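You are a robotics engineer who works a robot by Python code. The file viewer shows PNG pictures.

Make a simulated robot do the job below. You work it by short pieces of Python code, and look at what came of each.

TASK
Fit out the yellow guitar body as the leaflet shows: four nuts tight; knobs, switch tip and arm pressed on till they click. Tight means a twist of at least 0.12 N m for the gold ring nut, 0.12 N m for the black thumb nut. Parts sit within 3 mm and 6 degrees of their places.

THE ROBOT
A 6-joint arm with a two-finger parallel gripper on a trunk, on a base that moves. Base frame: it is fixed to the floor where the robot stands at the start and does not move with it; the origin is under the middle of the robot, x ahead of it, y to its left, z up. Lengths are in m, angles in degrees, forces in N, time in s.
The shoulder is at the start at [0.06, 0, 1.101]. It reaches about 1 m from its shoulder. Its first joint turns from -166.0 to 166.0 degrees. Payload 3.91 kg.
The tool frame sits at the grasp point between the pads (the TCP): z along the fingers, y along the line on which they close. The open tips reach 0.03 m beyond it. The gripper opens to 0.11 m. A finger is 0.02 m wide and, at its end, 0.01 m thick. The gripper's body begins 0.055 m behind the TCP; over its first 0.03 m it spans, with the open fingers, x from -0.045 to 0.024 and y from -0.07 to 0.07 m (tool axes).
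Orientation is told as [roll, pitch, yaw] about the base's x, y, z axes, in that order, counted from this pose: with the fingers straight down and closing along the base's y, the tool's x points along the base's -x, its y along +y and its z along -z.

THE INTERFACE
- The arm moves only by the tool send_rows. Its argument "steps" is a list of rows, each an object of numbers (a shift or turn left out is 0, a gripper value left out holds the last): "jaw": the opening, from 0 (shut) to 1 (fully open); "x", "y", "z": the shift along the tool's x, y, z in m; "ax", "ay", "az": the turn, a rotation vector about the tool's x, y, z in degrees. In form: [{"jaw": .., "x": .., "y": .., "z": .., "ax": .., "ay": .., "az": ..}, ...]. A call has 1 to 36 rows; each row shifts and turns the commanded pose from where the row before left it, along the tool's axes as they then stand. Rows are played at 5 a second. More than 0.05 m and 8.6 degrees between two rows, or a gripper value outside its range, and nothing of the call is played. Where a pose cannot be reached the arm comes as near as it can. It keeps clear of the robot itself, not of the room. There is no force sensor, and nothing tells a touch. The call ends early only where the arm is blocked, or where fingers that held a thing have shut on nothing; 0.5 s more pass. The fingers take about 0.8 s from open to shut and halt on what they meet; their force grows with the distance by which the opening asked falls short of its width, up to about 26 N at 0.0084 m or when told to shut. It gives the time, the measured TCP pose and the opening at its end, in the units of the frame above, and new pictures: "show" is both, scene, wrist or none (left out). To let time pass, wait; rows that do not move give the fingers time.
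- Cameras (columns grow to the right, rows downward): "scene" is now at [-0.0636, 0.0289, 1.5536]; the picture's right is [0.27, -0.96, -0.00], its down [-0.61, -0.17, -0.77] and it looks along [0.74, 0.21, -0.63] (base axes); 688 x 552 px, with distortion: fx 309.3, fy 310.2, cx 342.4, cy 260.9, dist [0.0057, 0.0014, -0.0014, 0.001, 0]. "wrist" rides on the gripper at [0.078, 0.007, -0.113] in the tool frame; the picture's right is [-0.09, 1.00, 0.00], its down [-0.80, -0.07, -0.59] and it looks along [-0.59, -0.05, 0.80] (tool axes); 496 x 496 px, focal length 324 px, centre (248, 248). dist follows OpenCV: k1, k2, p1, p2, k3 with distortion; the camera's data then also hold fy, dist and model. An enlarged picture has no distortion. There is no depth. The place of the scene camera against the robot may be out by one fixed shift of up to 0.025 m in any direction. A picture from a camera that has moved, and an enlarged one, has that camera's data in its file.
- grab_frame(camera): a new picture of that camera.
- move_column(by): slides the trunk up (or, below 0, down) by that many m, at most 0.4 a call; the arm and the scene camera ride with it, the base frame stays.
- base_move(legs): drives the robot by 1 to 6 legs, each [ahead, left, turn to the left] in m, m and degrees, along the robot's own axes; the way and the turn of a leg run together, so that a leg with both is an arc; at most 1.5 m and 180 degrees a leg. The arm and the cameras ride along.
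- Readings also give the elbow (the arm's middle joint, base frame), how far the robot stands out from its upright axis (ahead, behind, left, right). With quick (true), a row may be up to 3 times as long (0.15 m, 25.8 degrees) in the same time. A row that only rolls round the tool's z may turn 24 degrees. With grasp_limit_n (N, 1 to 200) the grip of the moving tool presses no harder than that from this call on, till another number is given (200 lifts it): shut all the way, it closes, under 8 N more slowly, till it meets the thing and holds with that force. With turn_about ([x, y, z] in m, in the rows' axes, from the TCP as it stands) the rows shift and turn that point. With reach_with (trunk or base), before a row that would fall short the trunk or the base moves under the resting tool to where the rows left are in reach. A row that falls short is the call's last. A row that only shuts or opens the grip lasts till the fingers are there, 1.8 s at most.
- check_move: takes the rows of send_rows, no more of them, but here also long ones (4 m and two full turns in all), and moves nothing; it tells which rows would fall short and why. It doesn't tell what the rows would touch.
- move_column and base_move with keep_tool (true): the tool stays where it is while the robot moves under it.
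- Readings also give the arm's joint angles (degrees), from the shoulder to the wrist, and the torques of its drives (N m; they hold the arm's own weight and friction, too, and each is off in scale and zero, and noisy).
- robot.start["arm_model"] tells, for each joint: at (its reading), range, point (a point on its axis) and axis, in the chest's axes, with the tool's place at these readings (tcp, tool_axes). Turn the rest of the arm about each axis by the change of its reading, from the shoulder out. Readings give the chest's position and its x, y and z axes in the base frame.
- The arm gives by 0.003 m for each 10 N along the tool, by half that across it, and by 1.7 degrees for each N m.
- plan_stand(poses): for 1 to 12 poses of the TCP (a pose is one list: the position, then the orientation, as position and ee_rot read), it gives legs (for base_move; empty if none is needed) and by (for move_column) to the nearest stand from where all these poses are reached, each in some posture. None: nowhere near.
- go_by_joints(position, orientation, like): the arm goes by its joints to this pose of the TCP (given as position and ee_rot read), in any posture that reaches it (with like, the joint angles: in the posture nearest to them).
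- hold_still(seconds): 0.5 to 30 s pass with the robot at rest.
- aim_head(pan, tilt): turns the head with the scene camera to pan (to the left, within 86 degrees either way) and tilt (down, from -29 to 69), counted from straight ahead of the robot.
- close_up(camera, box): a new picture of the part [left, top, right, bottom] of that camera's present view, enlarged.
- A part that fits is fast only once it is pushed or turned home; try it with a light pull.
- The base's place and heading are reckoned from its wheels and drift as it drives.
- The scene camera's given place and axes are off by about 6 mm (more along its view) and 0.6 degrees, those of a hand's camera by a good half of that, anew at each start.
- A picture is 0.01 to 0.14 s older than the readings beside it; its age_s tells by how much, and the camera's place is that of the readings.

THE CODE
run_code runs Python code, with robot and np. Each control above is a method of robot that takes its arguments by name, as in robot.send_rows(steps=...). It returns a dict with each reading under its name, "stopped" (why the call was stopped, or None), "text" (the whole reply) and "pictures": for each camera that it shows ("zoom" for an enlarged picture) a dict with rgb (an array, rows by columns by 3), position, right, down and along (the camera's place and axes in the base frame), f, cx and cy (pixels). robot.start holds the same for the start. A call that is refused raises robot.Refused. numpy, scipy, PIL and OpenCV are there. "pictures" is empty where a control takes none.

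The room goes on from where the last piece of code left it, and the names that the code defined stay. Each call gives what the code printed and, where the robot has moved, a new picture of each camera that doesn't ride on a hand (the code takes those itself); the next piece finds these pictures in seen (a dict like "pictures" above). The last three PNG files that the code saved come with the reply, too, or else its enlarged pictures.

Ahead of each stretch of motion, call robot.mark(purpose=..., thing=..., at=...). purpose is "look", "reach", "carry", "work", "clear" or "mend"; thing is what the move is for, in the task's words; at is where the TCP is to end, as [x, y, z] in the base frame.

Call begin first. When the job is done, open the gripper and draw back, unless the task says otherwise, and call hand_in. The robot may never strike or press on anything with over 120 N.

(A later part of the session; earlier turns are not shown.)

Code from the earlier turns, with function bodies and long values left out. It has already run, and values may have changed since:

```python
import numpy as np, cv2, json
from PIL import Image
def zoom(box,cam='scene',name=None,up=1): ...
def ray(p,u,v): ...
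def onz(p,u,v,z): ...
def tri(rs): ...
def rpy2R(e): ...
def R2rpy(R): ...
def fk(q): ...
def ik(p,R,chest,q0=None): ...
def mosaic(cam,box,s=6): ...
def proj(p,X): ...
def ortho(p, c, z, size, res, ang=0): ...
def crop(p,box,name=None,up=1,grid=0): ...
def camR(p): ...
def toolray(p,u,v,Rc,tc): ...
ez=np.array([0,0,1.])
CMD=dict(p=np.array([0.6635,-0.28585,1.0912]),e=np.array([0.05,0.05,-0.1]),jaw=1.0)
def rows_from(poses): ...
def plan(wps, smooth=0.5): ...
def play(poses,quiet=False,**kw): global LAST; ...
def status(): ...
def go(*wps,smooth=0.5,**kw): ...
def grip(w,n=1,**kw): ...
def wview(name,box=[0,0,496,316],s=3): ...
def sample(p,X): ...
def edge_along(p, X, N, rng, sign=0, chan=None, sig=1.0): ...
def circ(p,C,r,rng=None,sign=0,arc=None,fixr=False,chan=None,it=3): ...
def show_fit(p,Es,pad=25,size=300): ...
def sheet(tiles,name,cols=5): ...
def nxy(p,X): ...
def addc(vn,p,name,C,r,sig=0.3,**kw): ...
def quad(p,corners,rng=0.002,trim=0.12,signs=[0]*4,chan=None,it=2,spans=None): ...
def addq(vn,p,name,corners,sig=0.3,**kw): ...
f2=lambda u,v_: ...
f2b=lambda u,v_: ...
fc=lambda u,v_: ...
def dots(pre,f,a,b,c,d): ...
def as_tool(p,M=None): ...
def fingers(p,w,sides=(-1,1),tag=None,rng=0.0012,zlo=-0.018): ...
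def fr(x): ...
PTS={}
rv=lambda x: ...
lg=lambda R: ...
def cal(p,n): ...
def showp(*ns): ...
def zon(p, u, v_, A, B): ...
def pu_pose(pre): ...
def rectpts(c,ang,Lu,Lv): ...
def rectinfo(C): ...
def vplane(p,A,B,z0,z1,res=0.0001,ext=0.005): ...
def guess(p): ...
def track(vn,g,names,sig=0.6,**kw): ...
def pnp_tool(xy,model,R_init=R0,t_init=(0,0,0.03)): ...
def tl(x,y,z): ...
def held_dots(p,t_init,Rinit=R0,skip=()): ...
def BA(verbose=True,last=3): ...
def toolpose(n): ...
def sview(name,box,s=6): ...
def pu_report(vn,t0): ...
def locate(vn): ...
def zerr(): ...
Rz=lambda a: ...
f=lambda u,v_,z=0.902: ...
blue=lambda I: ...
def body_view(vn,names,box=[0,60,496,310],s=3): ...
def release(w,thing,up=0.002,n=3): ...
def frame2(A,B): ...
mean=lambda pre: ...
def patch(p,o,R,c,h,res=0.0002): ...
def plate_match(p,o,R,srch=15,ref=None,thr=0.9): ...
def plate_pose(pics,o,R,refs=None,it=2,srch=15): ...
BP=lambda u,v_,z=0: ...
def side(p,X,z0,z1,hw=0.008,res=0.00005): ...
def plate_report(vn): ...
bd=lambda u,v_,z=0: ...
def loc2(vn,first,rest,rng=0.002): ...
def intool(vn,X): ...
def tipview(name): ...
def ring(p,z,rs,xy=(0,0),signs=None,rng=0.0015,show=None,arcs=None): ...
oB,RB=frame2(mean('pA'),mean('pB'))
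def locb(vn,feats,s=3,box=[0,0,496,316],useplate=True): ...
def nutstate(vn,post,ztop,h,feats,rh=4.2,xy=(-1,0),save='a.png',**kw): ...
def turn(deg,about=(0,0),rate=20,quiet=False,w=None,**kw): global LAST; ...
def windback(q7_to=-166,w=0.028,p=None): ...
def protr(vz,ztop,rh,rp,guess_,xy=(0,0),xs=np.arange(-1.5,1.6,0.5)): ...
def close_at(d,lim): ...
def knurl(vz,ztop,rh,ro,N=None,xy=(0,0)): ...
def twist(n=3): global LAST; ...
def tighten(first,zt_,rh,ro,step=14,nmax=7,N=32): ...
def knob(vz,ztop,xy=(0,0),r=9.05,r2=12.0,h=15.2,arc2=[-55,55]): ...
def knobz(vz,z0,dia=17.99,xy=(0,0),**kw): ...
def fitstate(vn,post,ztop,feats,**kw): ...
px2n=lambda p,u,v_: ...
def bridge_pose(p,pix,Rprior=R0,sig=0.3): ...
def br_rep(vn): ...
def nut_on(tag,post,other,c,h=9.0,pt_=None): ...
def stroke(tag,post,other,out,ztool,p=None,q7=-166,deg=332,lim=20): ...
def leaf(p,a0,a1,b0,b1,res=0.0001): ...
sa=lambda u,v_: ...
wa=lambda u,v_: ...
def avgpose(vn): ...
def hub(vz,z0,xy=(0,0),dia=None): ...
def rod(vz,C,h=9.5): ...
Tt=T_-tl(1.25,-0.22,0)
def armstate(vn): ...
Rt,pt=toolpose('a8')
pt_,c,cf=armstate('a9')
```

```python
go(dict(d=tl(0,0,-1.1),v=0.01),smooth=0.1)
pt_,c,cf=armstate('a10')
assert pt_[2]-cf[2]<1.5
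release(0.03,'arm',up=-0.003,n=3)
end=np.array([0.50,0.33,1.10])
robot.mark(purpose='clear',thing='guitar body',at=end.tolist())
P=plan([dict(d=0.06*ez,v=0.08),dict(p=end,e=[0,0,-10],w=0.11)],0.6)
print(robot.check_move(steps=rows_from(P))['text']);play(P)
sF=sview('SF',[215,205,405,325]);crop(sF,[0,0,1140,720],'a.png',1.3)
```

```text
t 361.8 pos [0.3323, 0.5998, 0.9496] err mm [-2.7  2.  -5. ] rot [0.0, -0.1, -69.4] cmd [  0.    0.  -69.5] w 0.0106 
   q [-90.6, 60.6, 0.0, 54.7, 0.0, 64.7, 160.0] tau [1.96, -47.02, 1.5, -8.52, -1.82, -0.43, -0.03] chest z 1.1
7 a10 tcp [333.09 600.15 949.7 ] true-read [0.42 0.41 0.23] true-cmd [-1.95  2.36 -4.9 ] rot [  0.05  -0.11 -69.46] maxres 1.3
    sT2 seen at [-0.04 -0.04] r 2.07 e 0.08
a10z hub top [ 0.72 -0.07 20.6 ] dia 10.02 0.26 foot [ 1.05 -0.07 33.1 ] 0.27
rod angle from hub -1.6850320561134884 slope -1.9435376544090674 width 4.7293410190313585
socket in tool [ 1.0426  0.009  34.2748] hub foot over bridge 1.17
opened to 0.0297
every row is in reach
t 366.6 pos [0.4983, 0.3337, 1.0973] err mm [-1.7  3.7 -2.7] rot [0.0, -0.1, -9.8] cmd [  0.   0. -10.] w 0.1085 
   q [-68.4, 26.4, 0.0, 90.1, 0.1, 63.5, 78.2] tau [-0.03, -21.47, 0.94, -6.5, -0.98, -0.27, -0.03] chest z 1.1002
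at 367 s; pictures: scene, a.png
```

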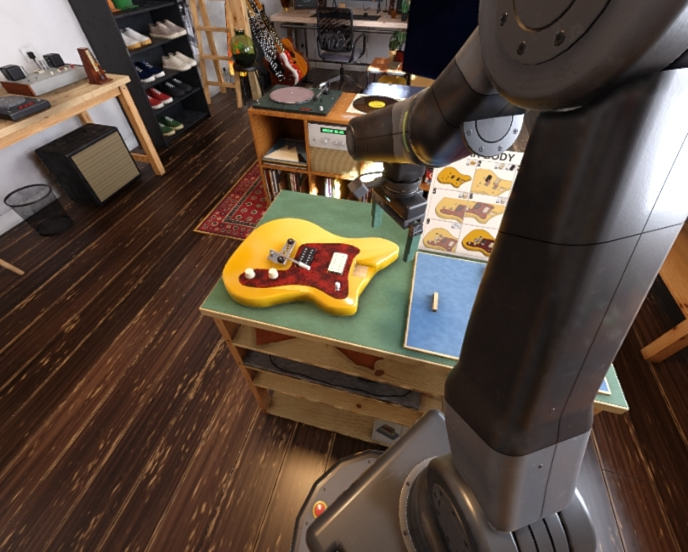

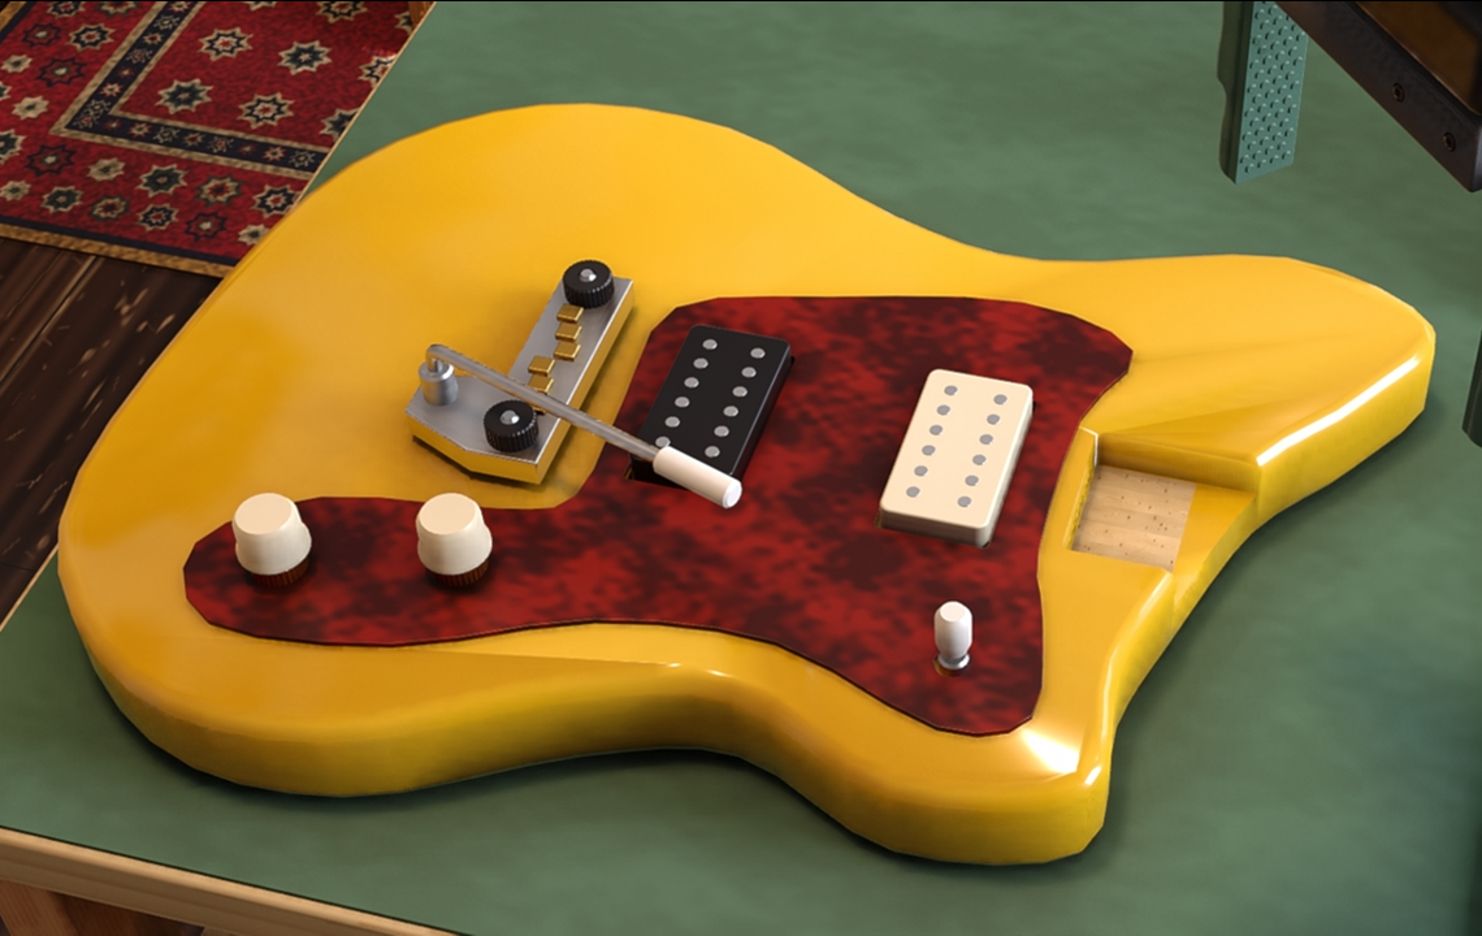

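```python
bf=lambda u,v_,z:RB.T@(onz(sF,u/1.3,v_/1.3,oB[2]+z*1e-3)-oB)*1000
sh=np.mean([bf(587,274,23.9)-[37,104,23.9],bf(510,416,23.9)-[-37,104,23.9]],0);print('camera shift',sh)
for n,q in dict(knob1=(265,513,28.5),knob2=(448,513,28.5),tip=(954,610,28),hub=(436,369,27.5),handle=(732,492,41),black=(711,398,11),cream=(957,446,11)).items():print(n,np.round(bf(*q)-sh,1))
d=bf(732,492,41)-bf(436,369,27.5);print('arm angle',np.degrees(np.arctan2(-d[0],-d[1])),'length',np.linalg.norm(d[:2]))
w=robot.grab_frame(camera='wrist')['pictures']['wrist'];Image.fromarray(w['rgb']).resize((900,900)).save('a.png')
```

```text
camera shift [-0.4823 -1.9984  0.    ]
knob1 [-102.3  162.1   28.5]
knob2 [-87.4 104.3  28.5]
tip [-85.4 -66.2  28. ]
hub [-25.4 135.5  27.5]
handle [-66.   12.9  41. ]
black [ 0.2 45.3 11. ]
cream [ -0.7 -44.6  11. ]
arm angle 18.346552617993407 length 129.08342347725264
at 367 s; pictures: a.png
```

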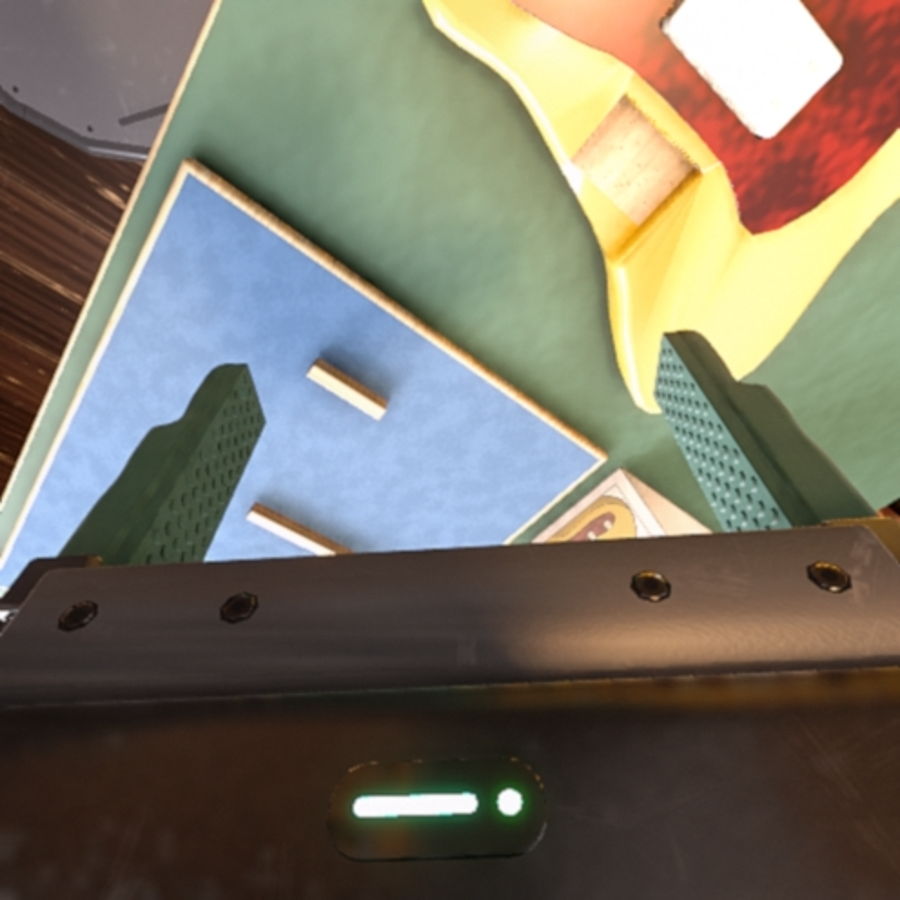

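Request:
hand_in()

```text
Handed in.
```

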